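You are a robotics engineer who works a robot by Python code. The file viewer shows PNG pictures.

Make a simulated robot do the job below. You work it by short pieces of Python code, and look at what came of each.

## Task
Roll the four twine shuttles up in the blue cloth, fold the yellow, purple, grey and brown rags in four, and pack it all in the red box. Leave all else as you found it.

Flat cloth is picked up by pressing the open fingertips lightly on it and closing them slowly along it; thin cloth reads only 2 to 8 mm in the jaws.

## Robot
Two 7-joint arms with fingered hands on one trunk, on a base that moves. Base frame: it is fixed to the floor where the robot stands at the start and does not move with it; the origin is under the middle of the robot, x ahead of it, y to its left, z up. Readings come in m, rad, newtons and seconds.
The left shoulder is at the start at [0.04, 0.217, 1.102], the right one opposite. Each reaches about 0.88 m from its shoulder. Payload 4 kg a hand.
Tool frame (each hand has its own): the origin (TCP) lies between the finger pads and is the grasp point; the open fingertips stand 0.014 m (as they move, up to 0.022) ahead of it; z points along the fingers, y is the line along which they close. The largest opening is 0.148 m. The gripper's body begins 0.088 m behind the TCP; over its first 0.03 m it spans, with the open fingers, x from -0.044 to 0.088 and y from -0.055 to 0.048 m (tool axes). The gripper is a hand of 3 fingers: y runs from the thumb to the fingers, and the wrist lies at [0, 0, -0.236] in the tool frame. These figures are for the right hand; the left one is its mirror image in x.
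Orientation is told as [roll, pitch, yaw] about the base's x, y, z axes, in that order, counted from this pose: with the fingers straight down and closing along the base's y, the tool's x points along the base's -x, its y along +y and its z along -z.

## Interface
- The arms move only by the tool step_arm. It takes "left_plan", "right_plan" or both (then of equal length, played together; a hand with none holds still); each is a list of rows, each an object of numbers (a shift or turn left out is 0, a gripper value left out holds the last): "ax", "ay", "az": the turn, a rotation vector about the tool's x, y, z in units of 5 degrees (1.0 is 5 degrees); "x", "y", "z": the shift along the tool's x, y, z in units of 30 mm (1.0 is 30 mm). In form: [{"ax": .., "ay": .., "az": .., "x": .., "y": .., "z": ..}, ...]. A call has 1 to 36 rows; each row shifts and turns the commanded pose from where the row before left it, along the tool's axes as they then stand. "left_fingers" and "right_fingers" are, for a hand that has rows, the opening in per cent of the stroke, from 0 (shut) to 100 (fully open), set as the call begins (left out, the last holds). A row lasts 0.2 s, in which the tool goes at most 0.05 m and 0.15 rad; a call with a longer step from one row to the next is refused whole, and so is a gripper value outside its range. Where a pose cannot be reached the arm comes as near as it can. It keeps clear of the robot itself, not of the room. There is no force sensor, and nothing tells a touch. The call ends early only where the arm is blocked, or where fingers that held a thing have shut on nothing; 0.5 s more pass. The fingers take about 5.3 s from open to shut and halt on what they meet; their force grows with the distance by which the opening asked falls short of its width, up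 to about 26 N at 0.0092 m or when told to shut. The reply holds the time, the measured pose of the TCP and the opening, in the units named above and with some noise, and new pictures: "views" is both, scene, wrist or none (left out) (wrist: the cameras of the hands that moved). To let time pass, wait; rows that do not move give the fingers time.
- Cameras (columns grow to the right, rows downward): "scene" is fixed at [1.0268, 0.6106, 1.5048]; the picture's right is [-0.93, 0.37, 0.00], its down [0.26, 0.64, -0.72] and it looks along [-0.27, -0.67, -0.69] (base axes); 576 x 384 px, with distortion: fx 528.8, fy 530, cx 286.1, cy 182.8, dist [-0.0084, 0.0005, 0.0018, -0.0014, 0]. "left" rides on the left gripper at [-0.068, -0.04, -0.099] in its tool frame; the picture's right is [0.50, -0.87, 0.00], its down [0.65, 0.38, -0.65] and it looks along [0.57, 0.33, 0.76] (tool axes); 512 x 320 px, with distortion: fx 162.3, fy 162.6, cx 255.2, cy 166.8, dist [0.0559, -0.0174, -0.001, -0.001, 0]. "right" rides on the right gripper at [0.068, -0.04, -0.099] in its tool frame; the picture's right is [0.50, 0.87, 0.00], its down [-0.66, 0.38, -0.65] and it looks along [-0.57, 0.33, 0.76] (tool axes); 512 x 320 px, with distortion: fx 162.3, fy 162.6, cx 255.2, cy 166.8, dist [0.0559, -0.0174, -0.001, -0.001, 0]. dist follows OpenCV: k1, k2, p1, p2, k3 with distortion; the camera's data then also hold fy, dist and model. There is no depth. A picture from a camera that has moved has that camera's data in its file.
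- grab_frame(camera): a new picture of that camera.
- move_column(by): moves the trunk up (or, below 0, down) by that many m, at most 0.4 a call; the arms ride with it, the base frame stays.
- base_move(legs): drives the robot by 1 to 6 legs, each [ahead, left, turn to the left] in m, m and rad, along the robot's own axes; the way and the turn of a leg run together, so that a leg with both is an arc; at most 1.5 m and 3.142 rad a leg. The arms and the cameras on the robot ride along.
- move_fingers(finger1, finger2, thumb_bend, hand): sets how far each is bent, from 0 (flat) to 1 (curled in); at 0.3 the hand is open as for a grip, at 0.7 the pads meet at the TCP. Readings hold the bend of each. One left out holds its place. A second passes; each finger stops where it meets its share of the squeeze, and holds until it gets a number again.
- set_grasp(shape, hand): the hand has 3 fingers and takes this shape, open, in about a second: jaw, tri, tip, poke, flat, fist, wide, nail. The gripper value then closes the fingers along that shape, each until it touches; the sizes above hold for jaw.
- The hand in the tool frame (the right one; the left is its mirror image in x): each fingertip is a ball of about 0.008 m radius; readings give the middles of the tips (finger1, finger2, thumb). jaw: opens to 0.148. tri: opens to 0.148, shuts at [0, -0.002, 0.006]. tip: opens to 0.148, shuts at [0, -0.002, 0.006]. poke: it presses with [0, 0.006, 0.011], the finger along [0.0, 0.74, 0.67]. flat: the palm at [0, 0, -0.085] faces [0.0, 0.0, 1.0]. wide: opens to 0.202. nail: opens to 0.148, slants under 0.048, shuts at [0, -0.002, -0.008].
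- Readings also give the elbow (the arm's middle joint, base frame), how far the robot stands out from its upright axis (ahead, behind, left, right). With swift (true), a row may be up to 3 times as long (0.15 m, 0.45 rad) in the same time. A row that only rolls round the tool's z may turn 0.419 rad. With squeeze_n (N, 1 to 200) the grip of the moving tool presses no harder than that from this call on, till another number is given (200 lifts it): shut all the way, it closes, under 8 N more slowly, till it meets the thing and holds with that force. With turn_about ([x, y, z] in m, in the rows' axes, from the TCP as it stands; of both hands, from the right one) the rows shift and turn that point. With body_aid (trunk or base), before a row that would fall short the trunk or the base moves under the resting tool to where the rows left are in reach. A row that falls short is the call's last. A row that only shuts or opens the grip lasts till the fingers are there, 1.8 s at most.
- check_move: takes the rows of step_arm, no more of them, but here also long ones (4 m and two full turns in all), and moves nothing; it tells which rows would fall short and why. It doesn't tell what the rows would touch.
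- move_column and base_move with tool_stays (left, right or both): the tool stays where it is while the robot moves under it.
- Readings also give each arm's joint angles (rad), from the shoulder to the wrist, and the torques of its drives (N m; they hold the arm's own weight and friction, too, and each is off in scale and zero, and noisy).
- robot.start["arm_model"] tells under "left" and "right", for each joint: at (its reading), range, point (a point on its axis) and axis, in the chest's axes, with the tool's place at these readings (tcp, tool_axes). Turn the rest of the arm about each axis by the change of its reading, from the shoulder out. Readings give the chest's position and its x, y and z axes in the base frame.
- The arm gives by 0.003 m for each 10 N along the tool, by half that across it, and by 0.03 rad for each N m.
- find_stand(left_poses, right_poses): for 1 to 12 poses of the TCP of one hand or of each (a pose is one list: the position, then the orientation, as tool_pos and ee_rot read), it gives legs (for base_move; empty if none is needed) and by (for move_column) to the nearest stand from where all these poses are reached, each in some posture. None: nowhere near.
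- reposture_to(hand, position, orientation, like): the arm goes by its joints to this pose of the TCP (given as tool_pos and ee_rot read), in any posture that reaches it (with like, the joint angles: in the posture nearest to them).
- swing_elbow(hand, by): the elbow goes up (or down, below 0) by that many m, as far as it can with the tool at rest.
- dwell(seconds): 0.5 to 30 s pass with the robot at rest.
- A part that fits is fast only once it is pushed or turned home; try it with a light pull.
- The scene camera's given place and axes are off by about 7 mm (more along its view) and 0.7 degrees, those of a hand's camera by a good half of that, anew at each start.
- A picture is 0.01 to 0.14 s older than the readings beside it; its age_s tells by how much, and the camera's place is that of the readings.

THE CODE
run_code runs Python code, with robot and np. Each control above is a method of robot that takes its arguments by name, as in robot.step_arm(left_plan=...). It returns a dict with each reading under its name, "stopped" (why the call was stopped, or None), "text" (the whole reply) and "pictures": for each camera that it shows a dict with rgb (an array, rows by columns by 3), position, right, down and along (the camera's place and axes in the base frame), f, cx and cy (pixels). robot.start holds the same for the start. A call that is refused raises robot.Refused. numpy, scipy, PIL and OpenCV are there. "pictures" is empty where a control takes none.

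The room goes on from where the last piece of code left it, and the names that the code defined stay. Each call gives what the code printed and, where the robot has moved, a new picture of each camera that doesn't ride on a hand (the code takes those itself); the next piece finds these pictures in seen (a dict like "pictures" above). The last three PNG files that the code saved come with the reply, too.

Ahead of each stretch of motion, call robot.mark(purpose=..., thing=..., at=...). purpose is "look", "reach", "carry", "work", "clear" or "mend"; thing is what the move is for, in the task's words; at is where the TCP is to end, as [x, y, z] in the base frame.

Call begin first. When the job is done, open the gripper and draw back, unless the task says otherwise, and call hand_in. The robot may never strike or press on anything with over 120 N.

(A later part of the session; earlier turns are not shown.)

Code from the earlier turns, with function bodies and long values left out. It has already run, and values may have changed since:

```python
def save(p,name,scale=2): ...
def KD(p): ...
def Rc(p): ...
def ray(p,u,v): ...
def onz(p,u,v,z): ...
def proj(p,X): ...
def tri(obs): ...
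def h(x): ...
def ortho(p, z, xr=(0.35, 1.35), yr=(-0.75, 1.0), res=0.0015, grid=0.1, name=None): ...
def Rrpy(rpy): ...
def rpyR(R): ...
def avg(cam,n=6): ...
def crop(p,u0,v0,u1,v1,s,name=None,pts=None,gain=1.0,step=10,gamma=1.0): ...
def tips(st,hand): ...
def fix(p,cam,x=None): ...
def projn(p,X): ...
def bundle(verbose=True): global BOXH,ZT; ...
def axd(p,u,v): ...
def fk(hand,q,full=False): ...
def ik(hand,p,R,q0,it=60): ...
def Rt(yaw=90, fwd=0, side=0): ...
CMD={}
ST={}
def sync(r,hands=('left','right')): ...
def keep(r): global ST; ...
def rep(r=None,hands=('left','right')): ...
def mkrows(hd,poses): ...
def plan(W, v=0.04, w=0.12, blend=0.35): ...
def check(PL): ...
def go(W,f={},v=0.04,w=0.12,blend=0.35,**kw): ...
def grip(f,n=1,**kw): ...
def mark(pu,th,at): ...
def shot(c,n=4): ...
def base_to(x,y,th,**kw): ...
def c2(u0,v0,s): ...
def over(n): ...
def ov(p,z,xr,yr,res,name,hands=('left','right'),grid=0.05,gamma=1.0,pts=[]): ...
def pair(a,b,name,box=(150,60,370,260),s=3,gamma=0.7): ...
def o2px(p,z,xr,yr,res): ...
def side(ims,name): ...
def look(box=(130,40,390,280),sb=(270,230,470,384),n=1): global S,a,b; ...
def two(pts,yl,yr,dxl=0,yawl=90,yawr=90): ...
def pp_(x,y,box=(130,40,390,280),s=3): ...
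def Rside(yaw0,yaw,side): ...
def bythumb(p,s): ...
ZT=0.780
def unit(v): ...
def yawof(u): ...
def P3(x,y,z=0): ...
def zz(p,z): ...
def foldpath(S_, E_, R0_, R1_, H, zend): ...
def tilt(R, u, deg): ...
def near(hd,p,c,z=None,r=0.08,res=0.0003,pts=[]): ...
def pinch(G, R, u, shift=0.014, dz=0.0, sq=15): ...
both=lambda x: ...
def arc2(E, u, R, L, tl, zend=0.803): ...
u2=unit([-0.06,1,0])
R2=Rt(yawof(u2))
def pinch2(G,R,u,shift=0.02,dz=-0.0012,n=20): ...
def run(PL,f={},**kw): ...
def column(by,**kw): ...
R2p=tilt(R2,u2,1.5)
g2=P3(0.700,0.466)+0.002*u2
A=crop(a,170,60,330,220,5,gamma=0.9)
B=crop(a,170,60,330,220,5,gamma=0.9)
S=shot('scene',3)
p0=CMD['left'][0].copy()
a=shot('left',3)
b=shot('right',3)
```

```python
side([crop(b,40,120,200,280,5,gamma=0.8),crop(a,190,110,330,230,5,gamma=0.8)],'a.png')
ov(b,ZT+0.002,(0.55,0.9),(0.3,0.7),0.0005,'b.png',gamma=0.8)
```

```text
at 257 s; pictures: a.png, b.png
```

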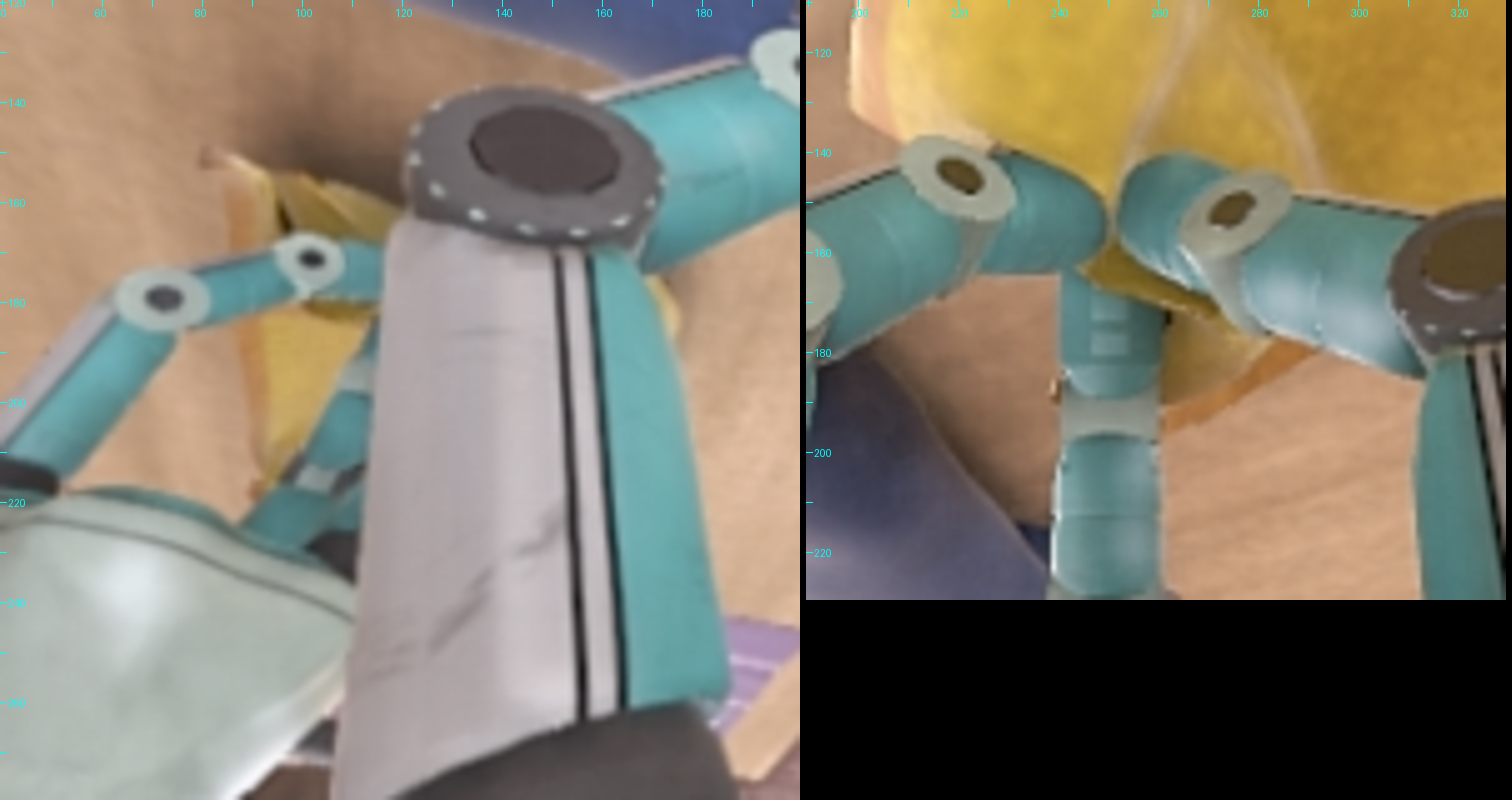

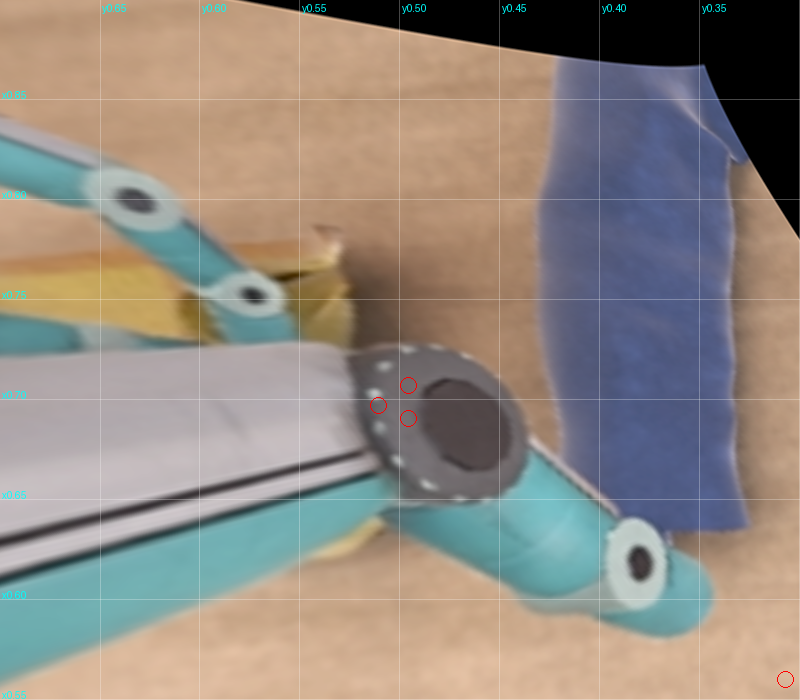

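```python
E0=np.array([0.700,0.466,0])
go({'left':[(zz(E0+0.075*u2,0.882),tilt(R2,u2,6)),(zz(E0+0.118*u2,0.906),tilt(R2,u2,14))]},v=0.022)
rep(hands=['left'])
a=shot('left',3); b=shot('right',3)
crop(a,0,0,512,320,2,'a.png',gamma=0.7); crop(b,0,100,260,320,4,'b.png',gamma=0.7)
ov(a,ZT+0.003,(0.55,0.87),(0.42,0.86),0.0005,'c.png',gamma=0.8)
```

```text
t 258.4 stopped: None base [0.1519, 0.6089, 0.069] chest [0.1593, 0.6087, 1.0573]
left [0.6925 0.5826 0.9051] [  13.9   -0.1 -176.6] w 0.0161 err mm [-0.4 -1.2 -0.9] deg [ 0.1  0.1 -0. ]
   tips [[-0.0077, 0.0046, 0.0028], [0.0089, 0.0054, 0.0041], [0.0, -0.0098, 0.0031]] bend [0.71, 0.7, 0.66]
   q [1.62, 0.14, -1.382, 1.337, -2.079, 1.873, 2.176] tq [15.43, 0.29, 7.55, -0.69, 0.12, -0.08, 0.11] elbow [0.543, 0.875, 1.082]
at 259 s; pictures: scene, a.png, b.png, c.png
```

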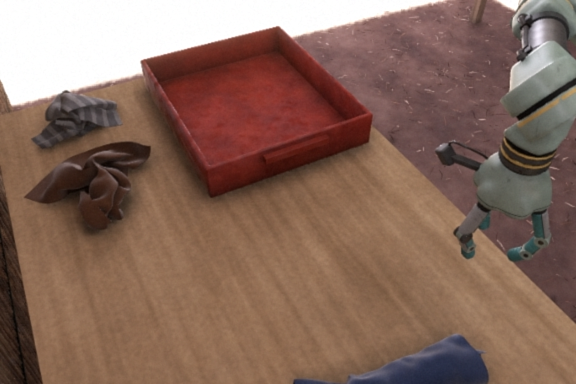

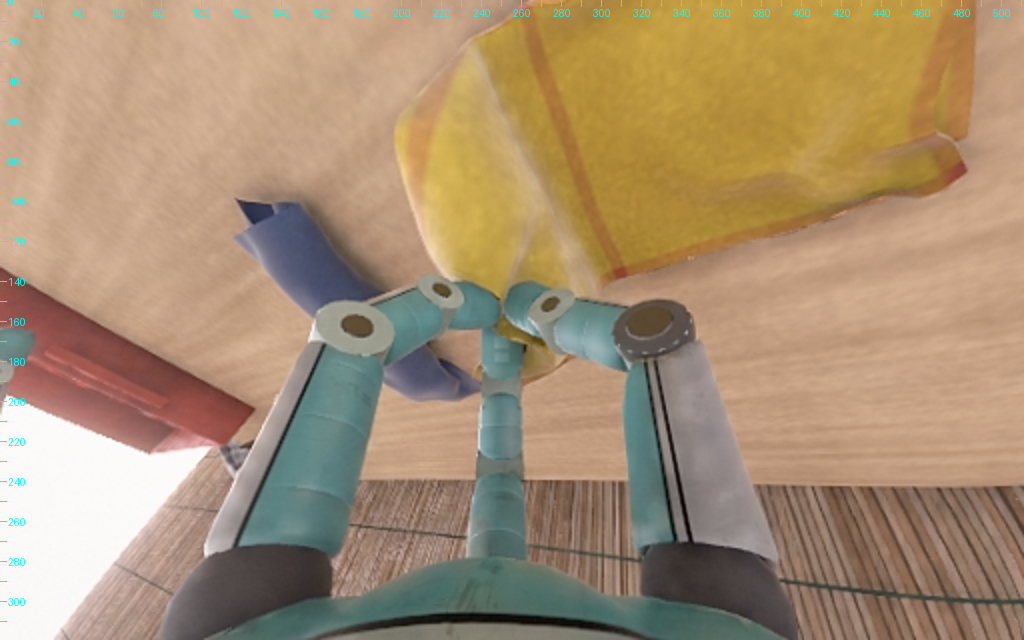

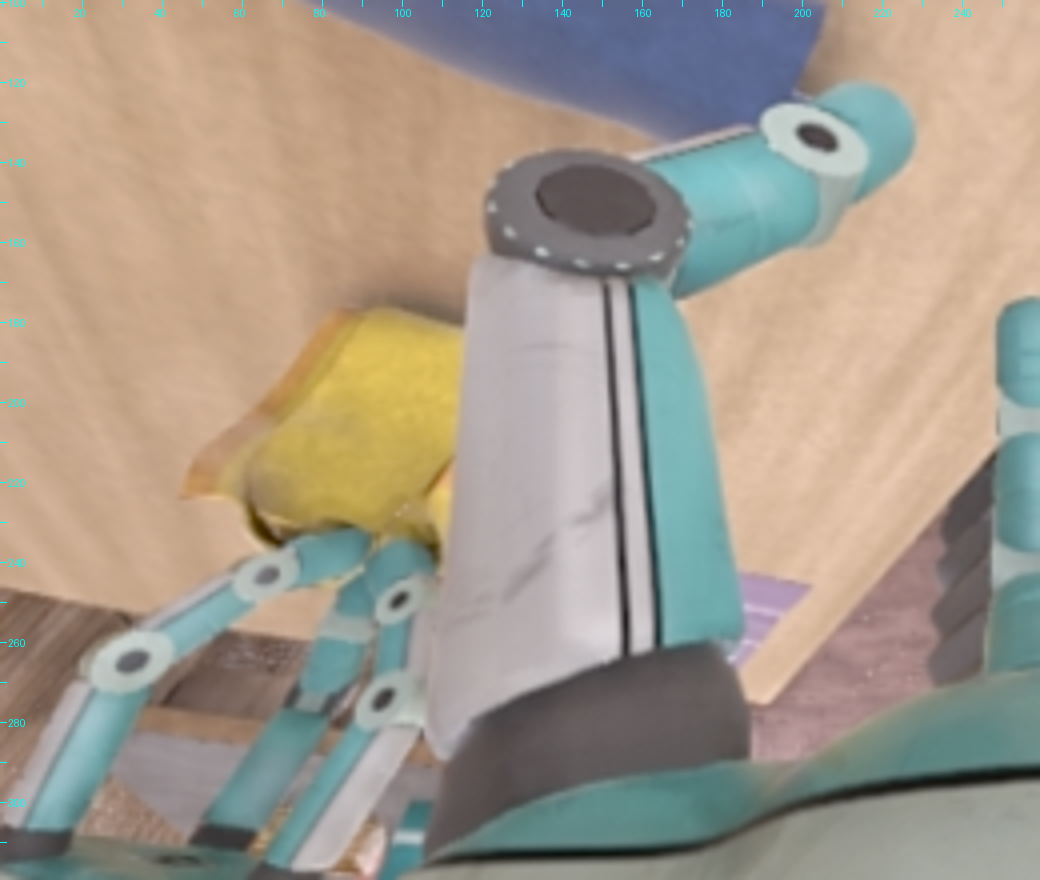

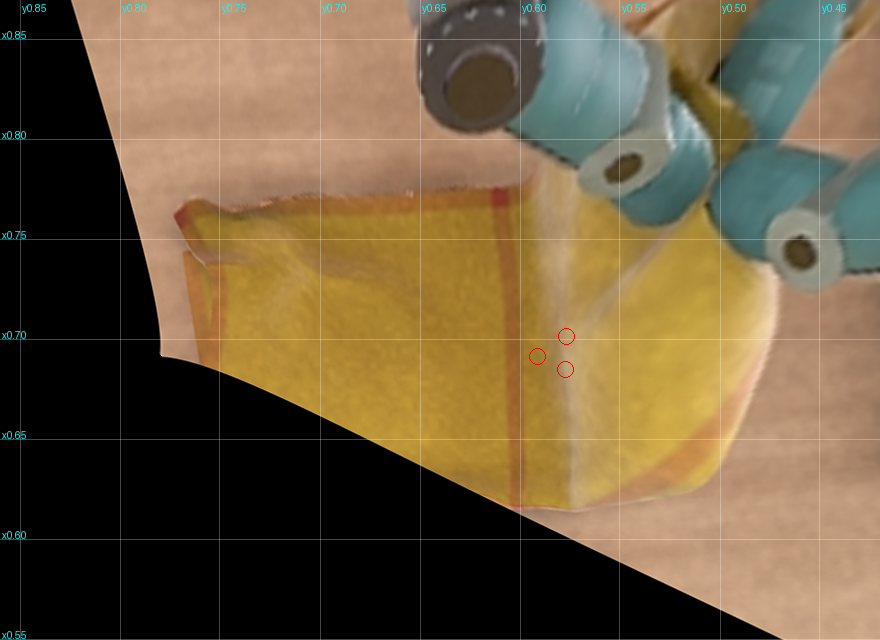

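```python
Eend=np.array([0.6835,0.742,0.809])
W={'left':[(np.array([0.6905,0.625,0.902]),tilt(R2,u2,22)),(np.array([0.687,0.685,0.866]),tilt(R2,u2,34)),(np.array([0.6845,0.722,0.830]),tilt(R2,u2,42)),(Eend,tilt(R2,u2,45))]}
go(W,v=0.02)
rep(hands=['left'])
a=shot('left',3); b=shot('right',3)
crop(a,0,0,512,320,2,'a.png',gamma=0.7); crop(b,0,100,260,320,4,'b.png',gamma=0.7)
ov(a,ZT+0.006,(0.55,0.87),(0.52,0.86),0.0005,'c.png',gamma=0.8)
```

```text
t 262.2 stopped: None base [0.1519, 0.6089, 0.069] chest [0.159, 0.61, 1.0568]
left [0.6838 0.7405 0.8076] [  44.8    0.1 -176.6] w 0.0161 err mm [ 0.3 -1.5 -1.4] deg [ 0.2 -0.1 -0. ]
   tips [[-0.0077, 0.0046, 0.0028], [0.0089, 0.0054, 0.0041], [-0.0002, -0.0102, 0.0017]] bend [0.71, 0.7, 0.66]
   q [1.079, 0.675, -1.012, 1.564, -1.808, 1.489, 1.836] tq [13.34, 2.49, 7.37, 1.91, 0.31, -0.16, 0.1] elbow [0.438, 1.055, 0.929]
at 262 s; pictures: scene, a.png, b.png, c.png
```

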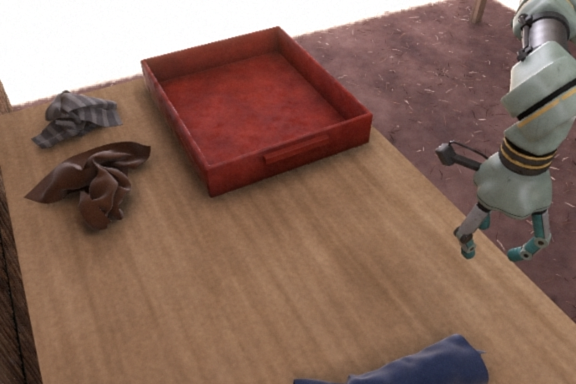

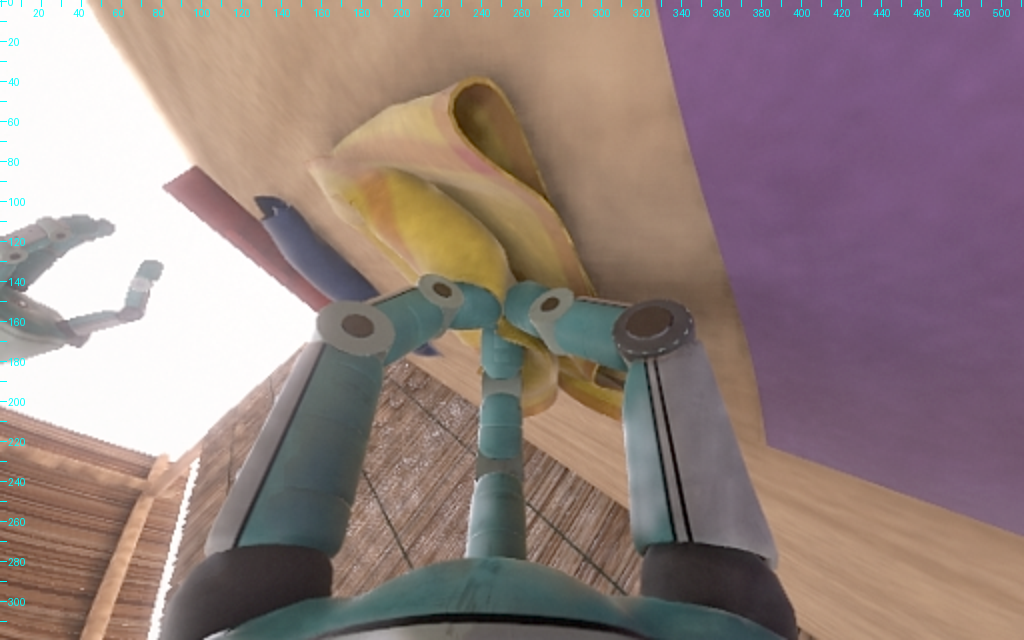

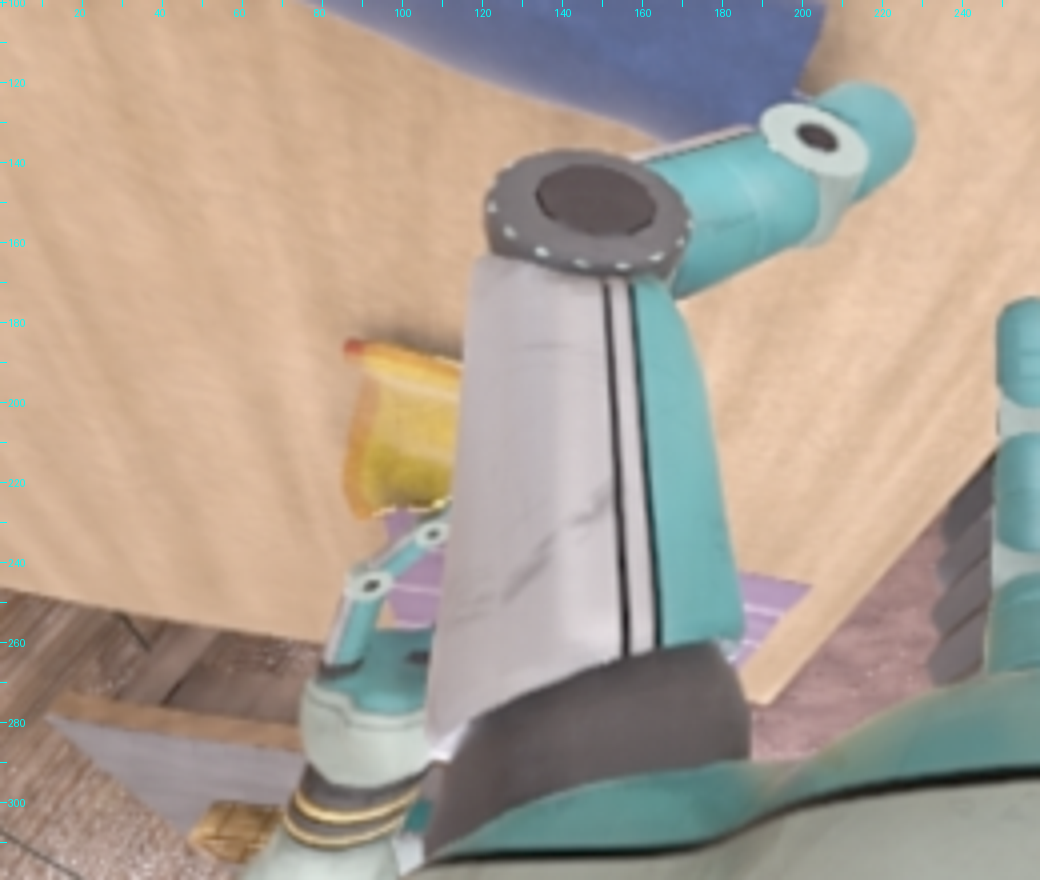

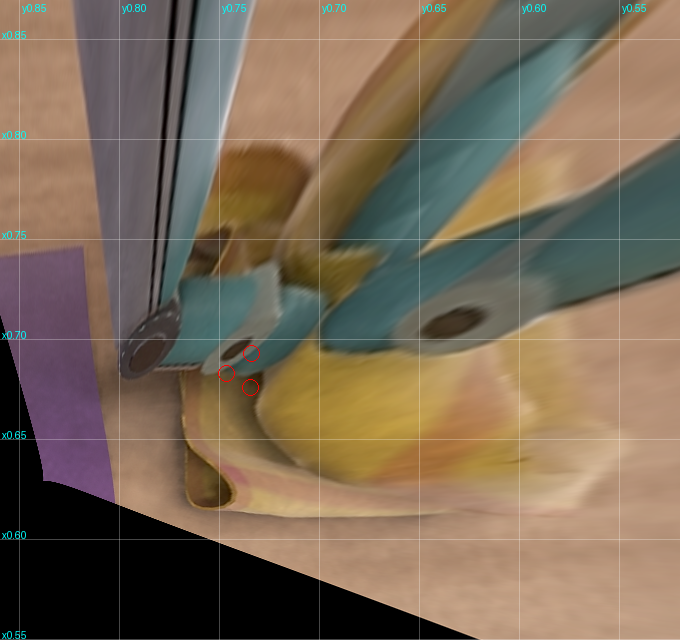

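```python
crop(a,140,20,340,230,5,'a.png',gamma=0.9)
print(onz(a,268,75,ZT+0.002),onz(a,298,143,ZT+0.002),onz(a,245,38,ZT+0.01))
print(onz(b,87,186,ZT+0.008))
```

```text
[0.6357 0.7654 0.782 ] [0.6841 0.7679 0.782 ] [0.6166 0.7693 0.79  ]
[0.7716 0.6305 0.788 ]
at 262 s; pictures: a.png
```

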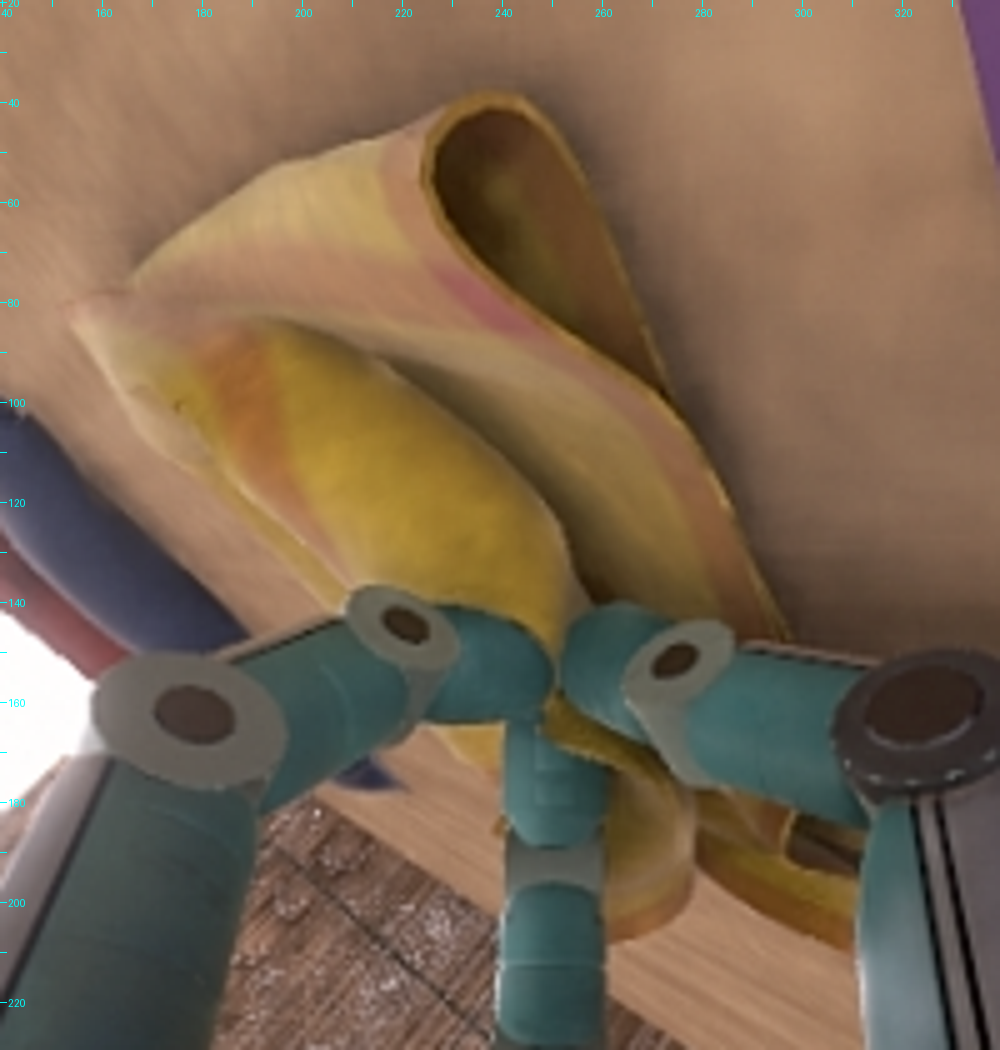

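```python
go({'left':[(np.array([0.683,0.748,0.807]),tilt(R2,u2,35))]},{'left':22},v=0.002,w=0.035)
rep(hands=['left'])
a=shot('left',3); b=shot('right',3)
crop(a,140,20,340,230,5,'a.png',gamma=0.9); crop(b,40,150,200,280,6,'b.png',gamma=0.9)
```

```text
t 263.8 stopped: None base [0.1519, 0.6089, 0.069] chest [0.1585, 0.6096, 1.0568]
left [0.6832 0.7462 0.8078] [  35.     0.1 -176.7] w 0.0318 err mm [ 0.2 -1.8  0.8] deg [-0.  -0.1 -0.1]
   tips [[-0.0214, 0.0118, 0.0059], [0.0214, 0.0123, 0.0064], [0.0002, -0.0232, 0.0048]] bend [0.61, 0.61, 0.61]
   q [1.187, 0.66, -1.117, 1.59, -1.929, 1.576, 1.916] tq [12.03, 2.71, 5.33, 0.37, -0.25, 0.08, 0.01] elbow [0.454, 1.05, 0.955]
at 264 s; pictures: scene, a.png, b.png
```

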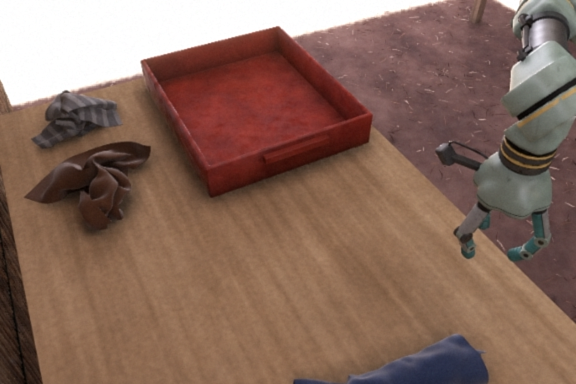

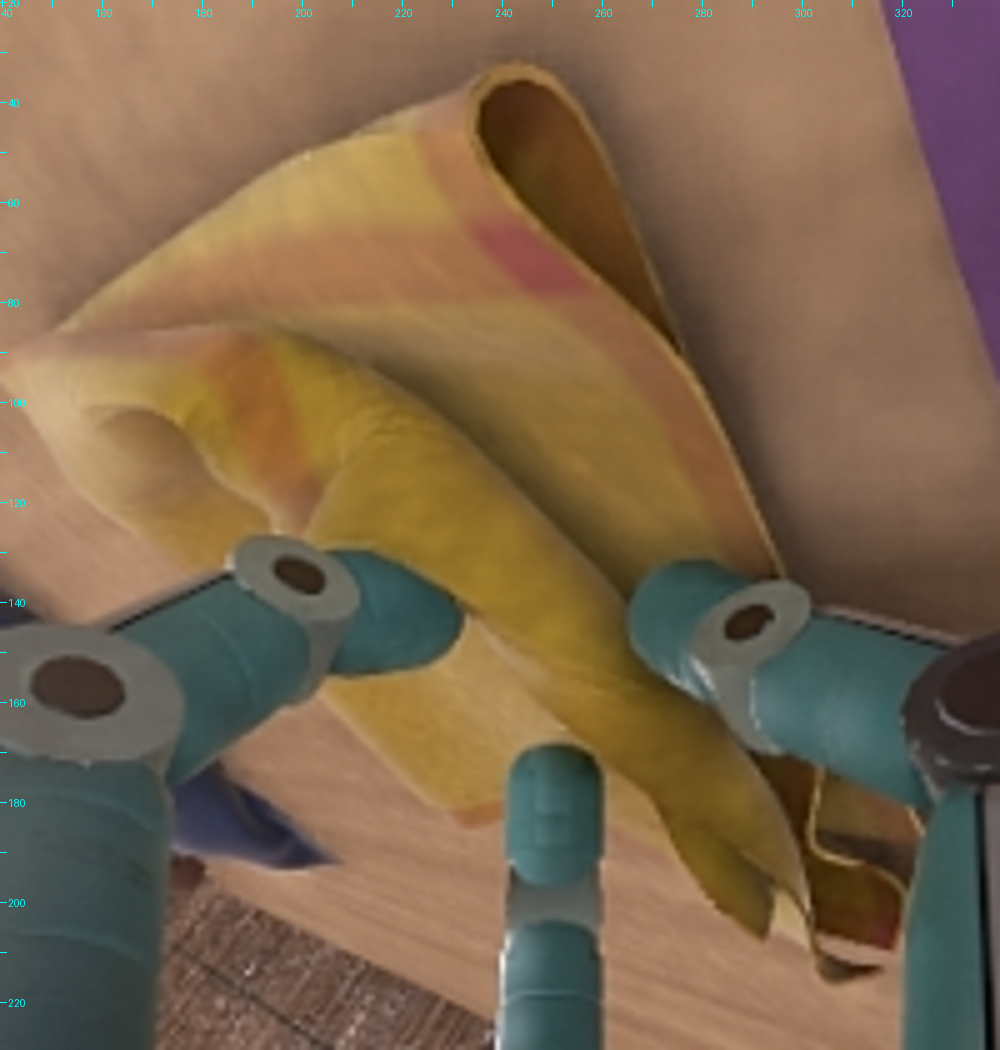

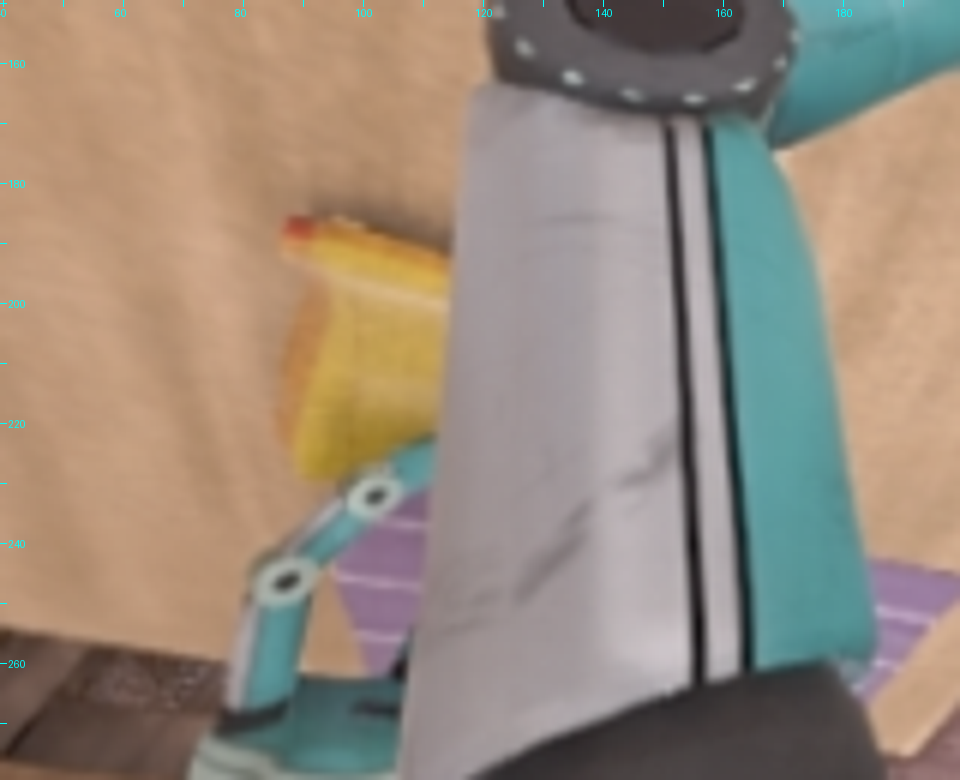

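```python
mark('clear','yellow rag',[0.70,0.73,0.88])
go({'left':[(np.array([0.684,0.756,0.83]),tilt(R2,u2,28)),(np.array([0.71,0.70,0.875]),tilt(R2,u2,0))]},{'left':60},v=0.025,w=0.1)
rep(hands=['left'])
a=shot('left',3); b=shot('right',3)
crop(a,100,0,460,260,3,'a.png',gamma=0.9); crop(b,40,150,200,280,6,'b.png',gamma=0.9)
ov(a,ZT+0.012,(0.55,0.87),(0.52,0.86),0.0005,'c.png',gamma=0.8)
```

```text
t 265.9 stopped: None base [0.1519, 0.6089, 0.069] chest [0.1593, 0.6091, 1.0568]
left [0.7097 0.6987 0.8738] [   0.1   -0.2 -176.7] w 0.0889 err mm [-0.3 -1.3 -1.2] deg [-0.1  0.2 -0.1]
   tips [[-0.0448, 0.0264, 0.0064], [0.0452, 0.0254, 0.0062], [-0.0004, -0.0526, 0.0061]] bend [0.46, 0.46, 0.46]
   q [1.655, 0.264, -1.532, 1.342, -2.176, 2.018, 1.97] tq [16.16, 0.81, 7.09, -0.71, -0.06, 0.01, 0.08] elbow [0.534, 0.92, 1.089]
at 266 s; pictures: scene, a.png, b.png, c.png
```

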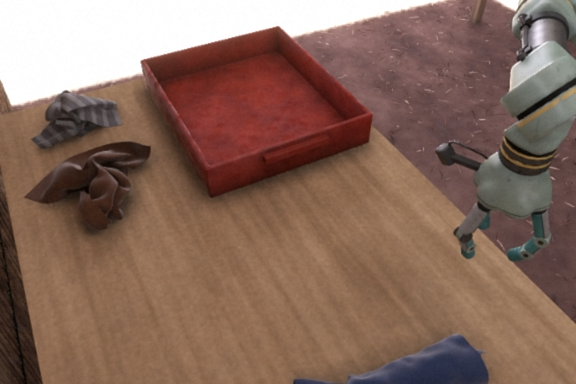

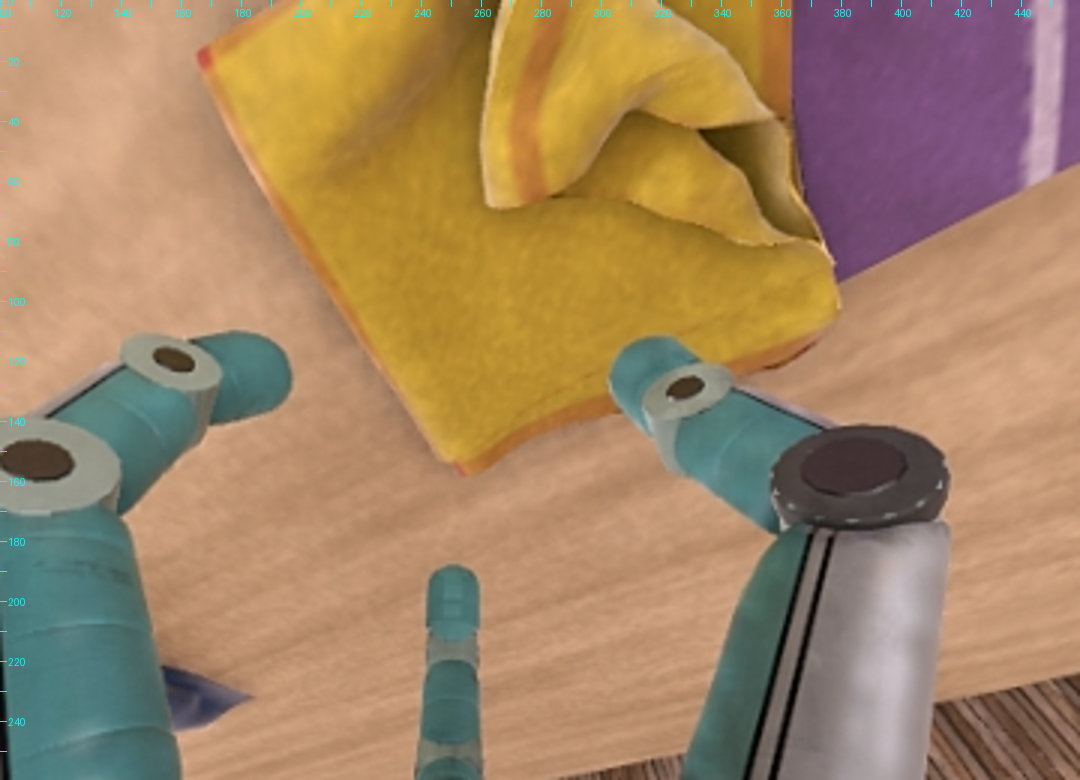

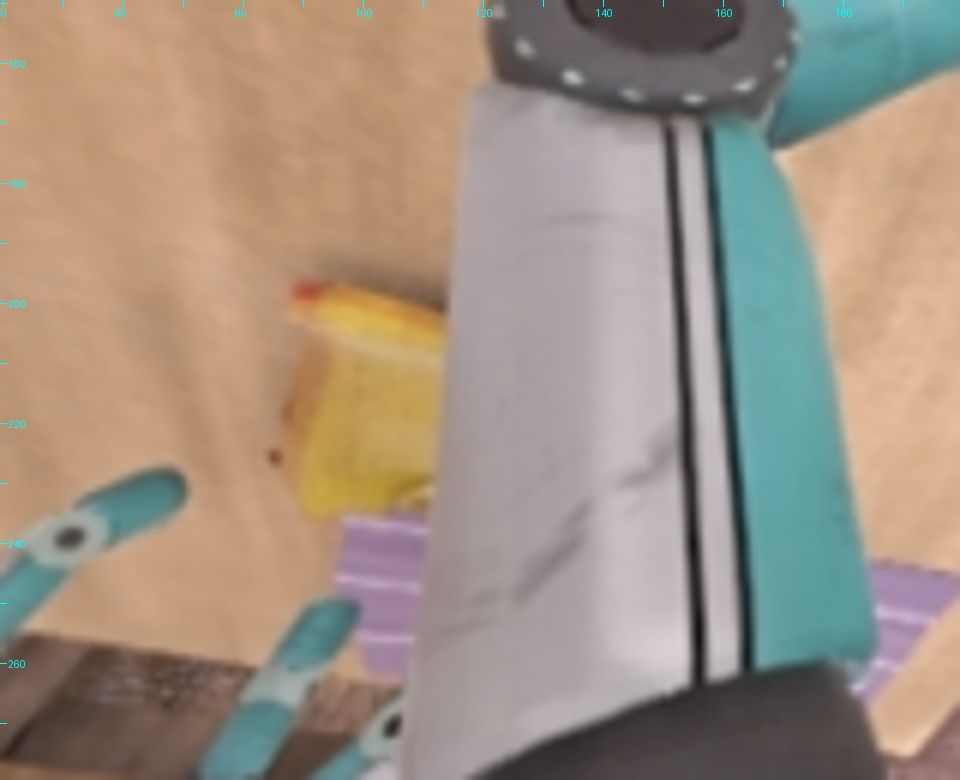

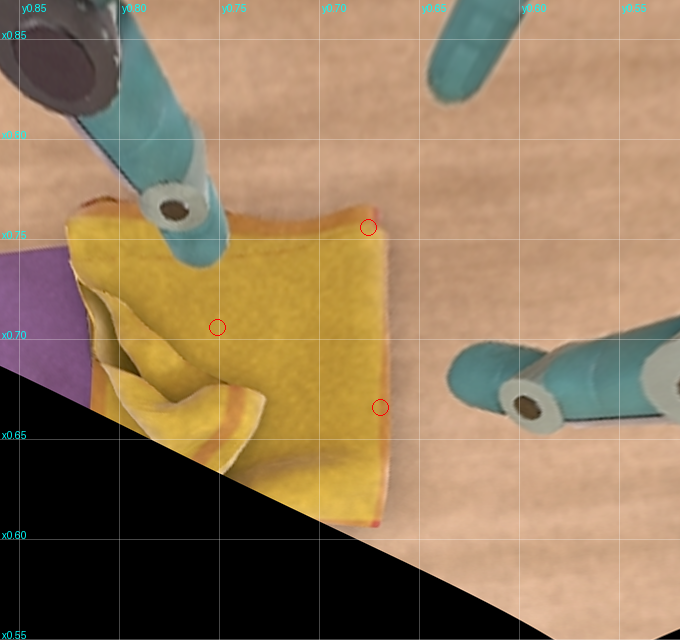

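```python
a0=a
mark('mend','yellow rag',[0.665,0.69,0.85])
go({'left':[(np.array([0.665,0.685,0.855]),R2)]},{'left':12},v=0.008,w=0.1)
rep(hands=['left'])
a=shot('left',3)
crop(a,150,0,470,220,4,'a.png',gamma=0.9)
ov(a,ZT+0.012,(0.55,0.87),(0.52,0.86),0.0005,'c.png',gamma=0.8)
```

```text
t 267.8 stopped: None base [0.1519, 0.6089, 0.069] chest [0.1592, 0.6092, 1.0568]
left [0.6656 0.6832 0.8535] [   0.1   -0.1 -176.7] w 0.0171 err mm [ 0.6 -1.8 -1.5] deg [-0.1  0.1 -0.1]
   tips [[-0.0099, 0.0058, 0.0034], [0.0082, 0.0046, 0.0028], [-0.0004, -0.0126, 0.0034]] bend [0.7, 0.7, 0.65]
   q [1.602, 0.298, -1.506, 1.559, -2.211, 2.011, 2.155] tq [14.68, 0.09, 7.68, -0.84, 0.1, -0.01, 0.03] elbow [0.532, 0.932, 1.071]
at 268 s; pictures: scene, a.png, c.png
```

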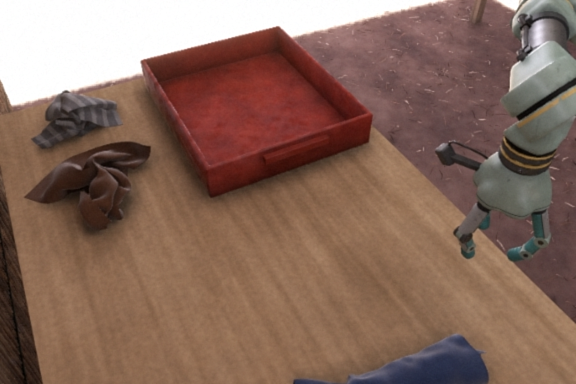

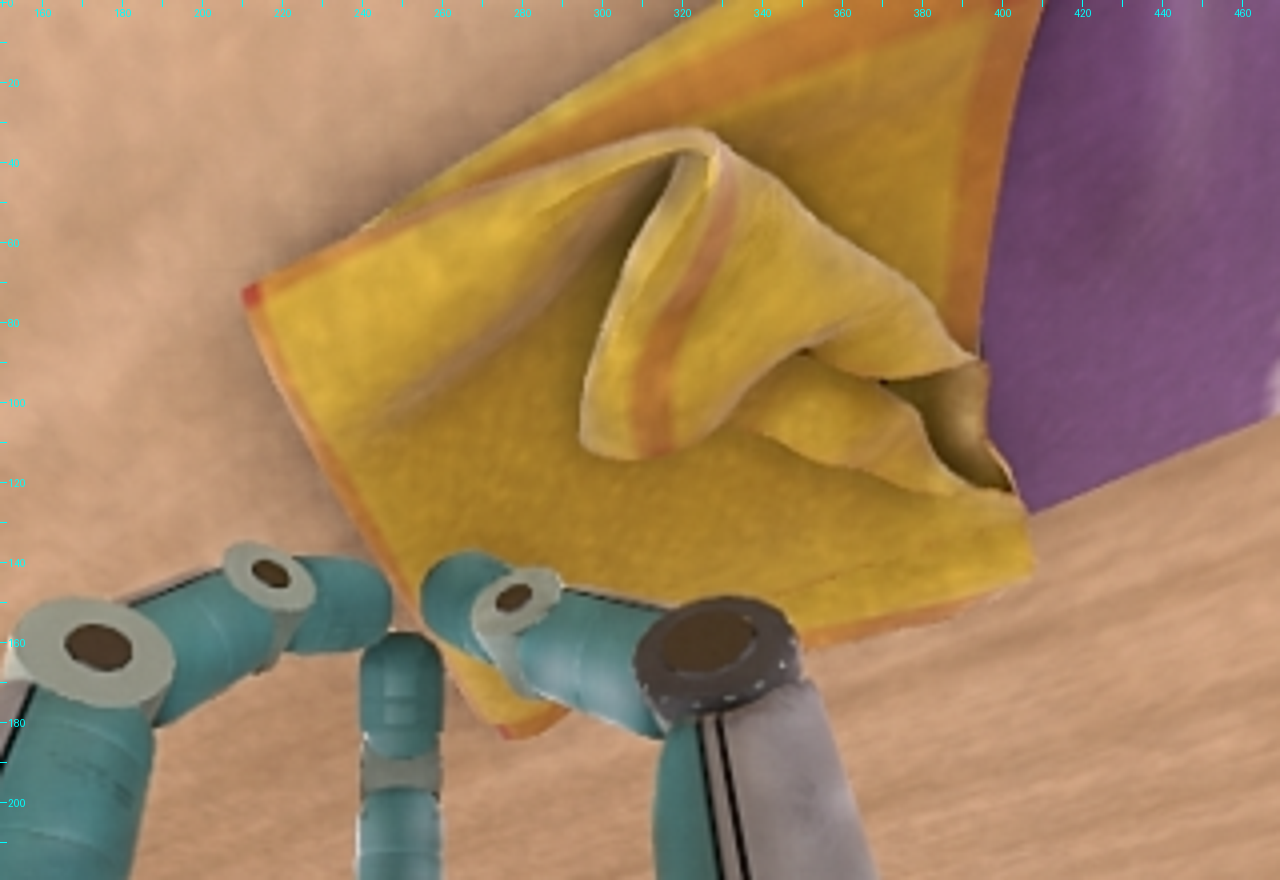

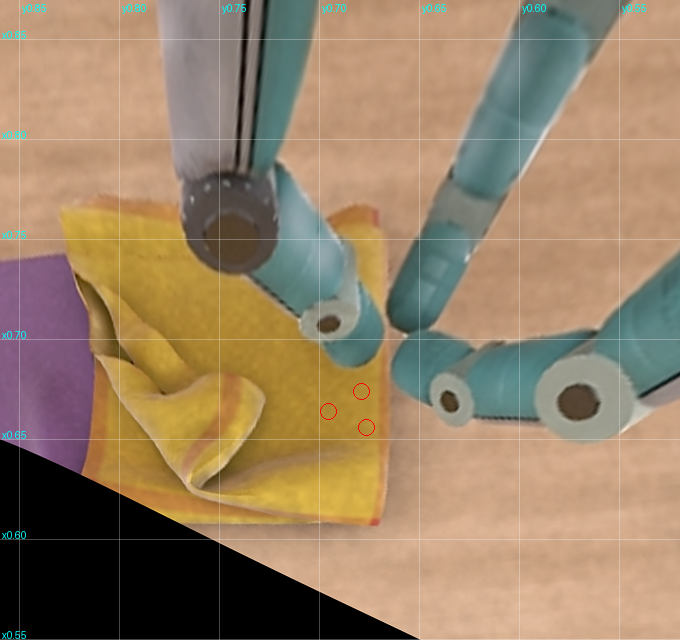

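```python
f0=c2(100,0,3); f1=c2(150,0,4)
for p,q in [((487,203),(586,446)),((535,196),(655,455)),((640,111),(805,349)),((698,129),(882,381)),((780,121),(975,358)),((205,57),(252,293)),((465,468),(508,733)),((832,250),(1015,490))]:
    print(tri([(a0,*f0(*p)),(a,*f1(*q))]))
```

```text
(array([0.6697, 0.728 , 0.7981]), [0.0002, 0.0002])
(array([0.672 , 0.741 , 0.8113]), [0.0003, 0.0003])
(array([0.6678, 0.774 , 0.8034]), [0.0007, 0.0007])
(array([0.6767, 0.7842, 0.8125]), [0.0004, 0.0004])
(array([0.6884, 0.8085, 0.7986]), [0.0002, 0.0002])
(array([0.6085, 0.6738, 0.7948]), [0.0001, 0.0001])
(array([0.7628, 0.6738, 0.7909]), [0.0008, 0.0008])
(array([0.7367, 0.8263, 0.788 ]), [0.0003, 0.0003])
at 268 s; pictures: none, as the robot has not moved
```

```python
n_=unit(np.array([-0.40,0.92,0])); Rn=tilt(Rt(yawof(n_)),n_,-6)
s0=np.array([0.684,0.700,0.7975])
go({'left':[(zz(s0,0.815),Rn),(s0,Rn)]},v=[0.02,0.007],w=0.12)
rep(hands=['left'])
run(plan({'left':[(zz(s0+0.029*n_,0.8035),Rn)]},v=0.0296/20),{'left':90})
rep(hands=['left'])
a=shot('left',3)
crop(a,130,0,470,240,4,'a.png',gamma=0.9)
```

```text
t 269.6 stopped: None base [0.1519, 0.6089, 0.069] chest [0.1586, 0.6089, 1.0568]
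left [0.6846 0.6971 0.7982] [  -5.9    0.1 -156.5] w 0.0182 err mm [ 0.6 -2.9  0.7] deg [-0.  -0.1  0. ]
   tips [[-0.0138, 0.0074, 0.0048], [0.0142, 0.0081, 0.0052], [0.0004, -0.0173, 0.0069]] bend [0.66, 0.66, 0.65]
   q [1.524, 0.237, -1.567, 1.403, -2.306, 2.035, 2.4] tq [12.65, 0.65, 5.68, -0.24, -0.06, 0.0, 0.07] elbow [0.537, 0.91, 1.041]
t 274.5 stopped: None base [0.1519, 0.6089, 0.069] chest [0.1591, 0.6091, 1.0568]
left [0.6727 0.7243 0.8016] [  -5.9   -0.1 -156.5] w 0.0938 err mm [ 0.3 -2.3 -1.9] deg [-0.1  0.1  0. ]
   tips [[-0.0471, 0.0276, 0.0061], [0.045, 0.0263, 0.0061], [0.0002, -0.0566, 0.006]] bend [0.45, 0.46, 0.44]
   q [1.529, 0.321, -1.564, 1.503, -2.302, 2.042, 2.41] tq [14.51, 1.19, 6.18, -0.71, -0.05, 0.02, 0.07] elbow [0.529, 0.94, 1.043]
at 274 s; pictures: scene, a.png
```

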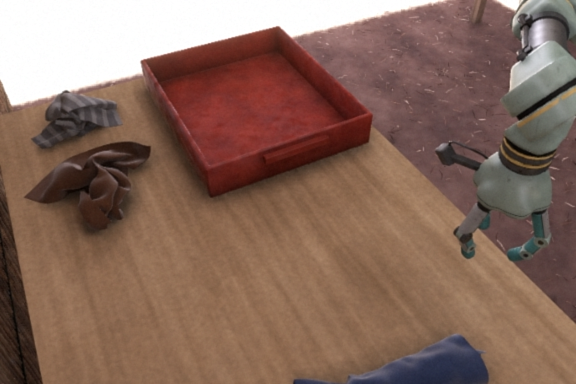

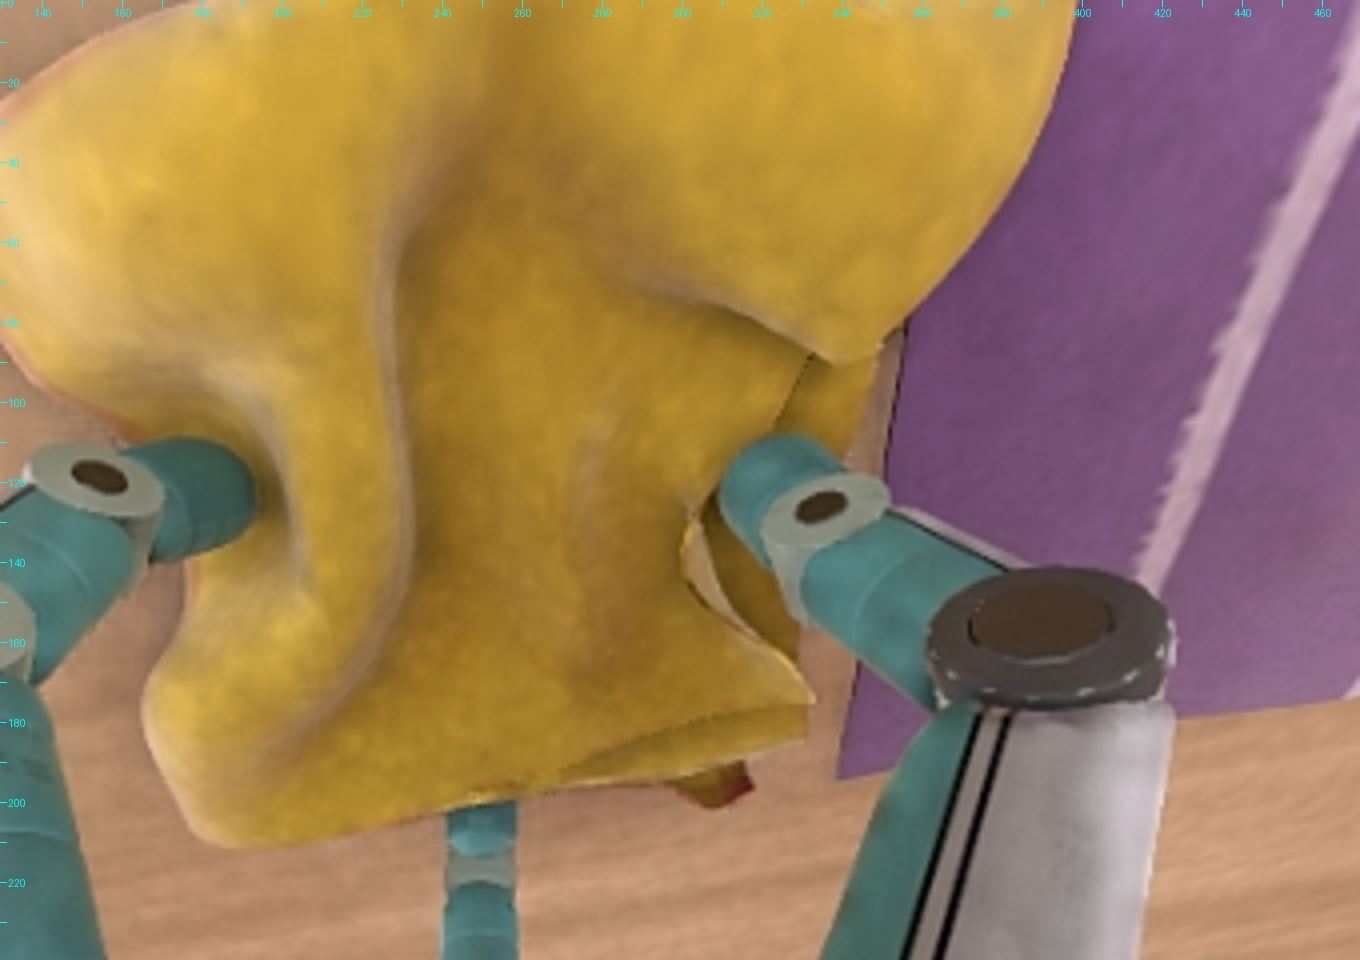

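```python
a=shot('left',3); b=shot('right',3)
crop(a,0,0,512,320,2,'a.png',gamma=0.8); crop(b,40,150,200,280,6,'b.png',gamma=0.9)
ov(a,ZT+0.012,(0.55,0.87),(0.56,0.90),0.0005,'c.png',gamma=0.8)
print(tips(ST,'left'))
```

```text
[[0.6402 0.6809 0.7928]
 [0.7241 0.7188 0.7927]
 [0.6502 0.7766 0.8015]]
at 274 s; pictures: a.png, b.png, c.png
```

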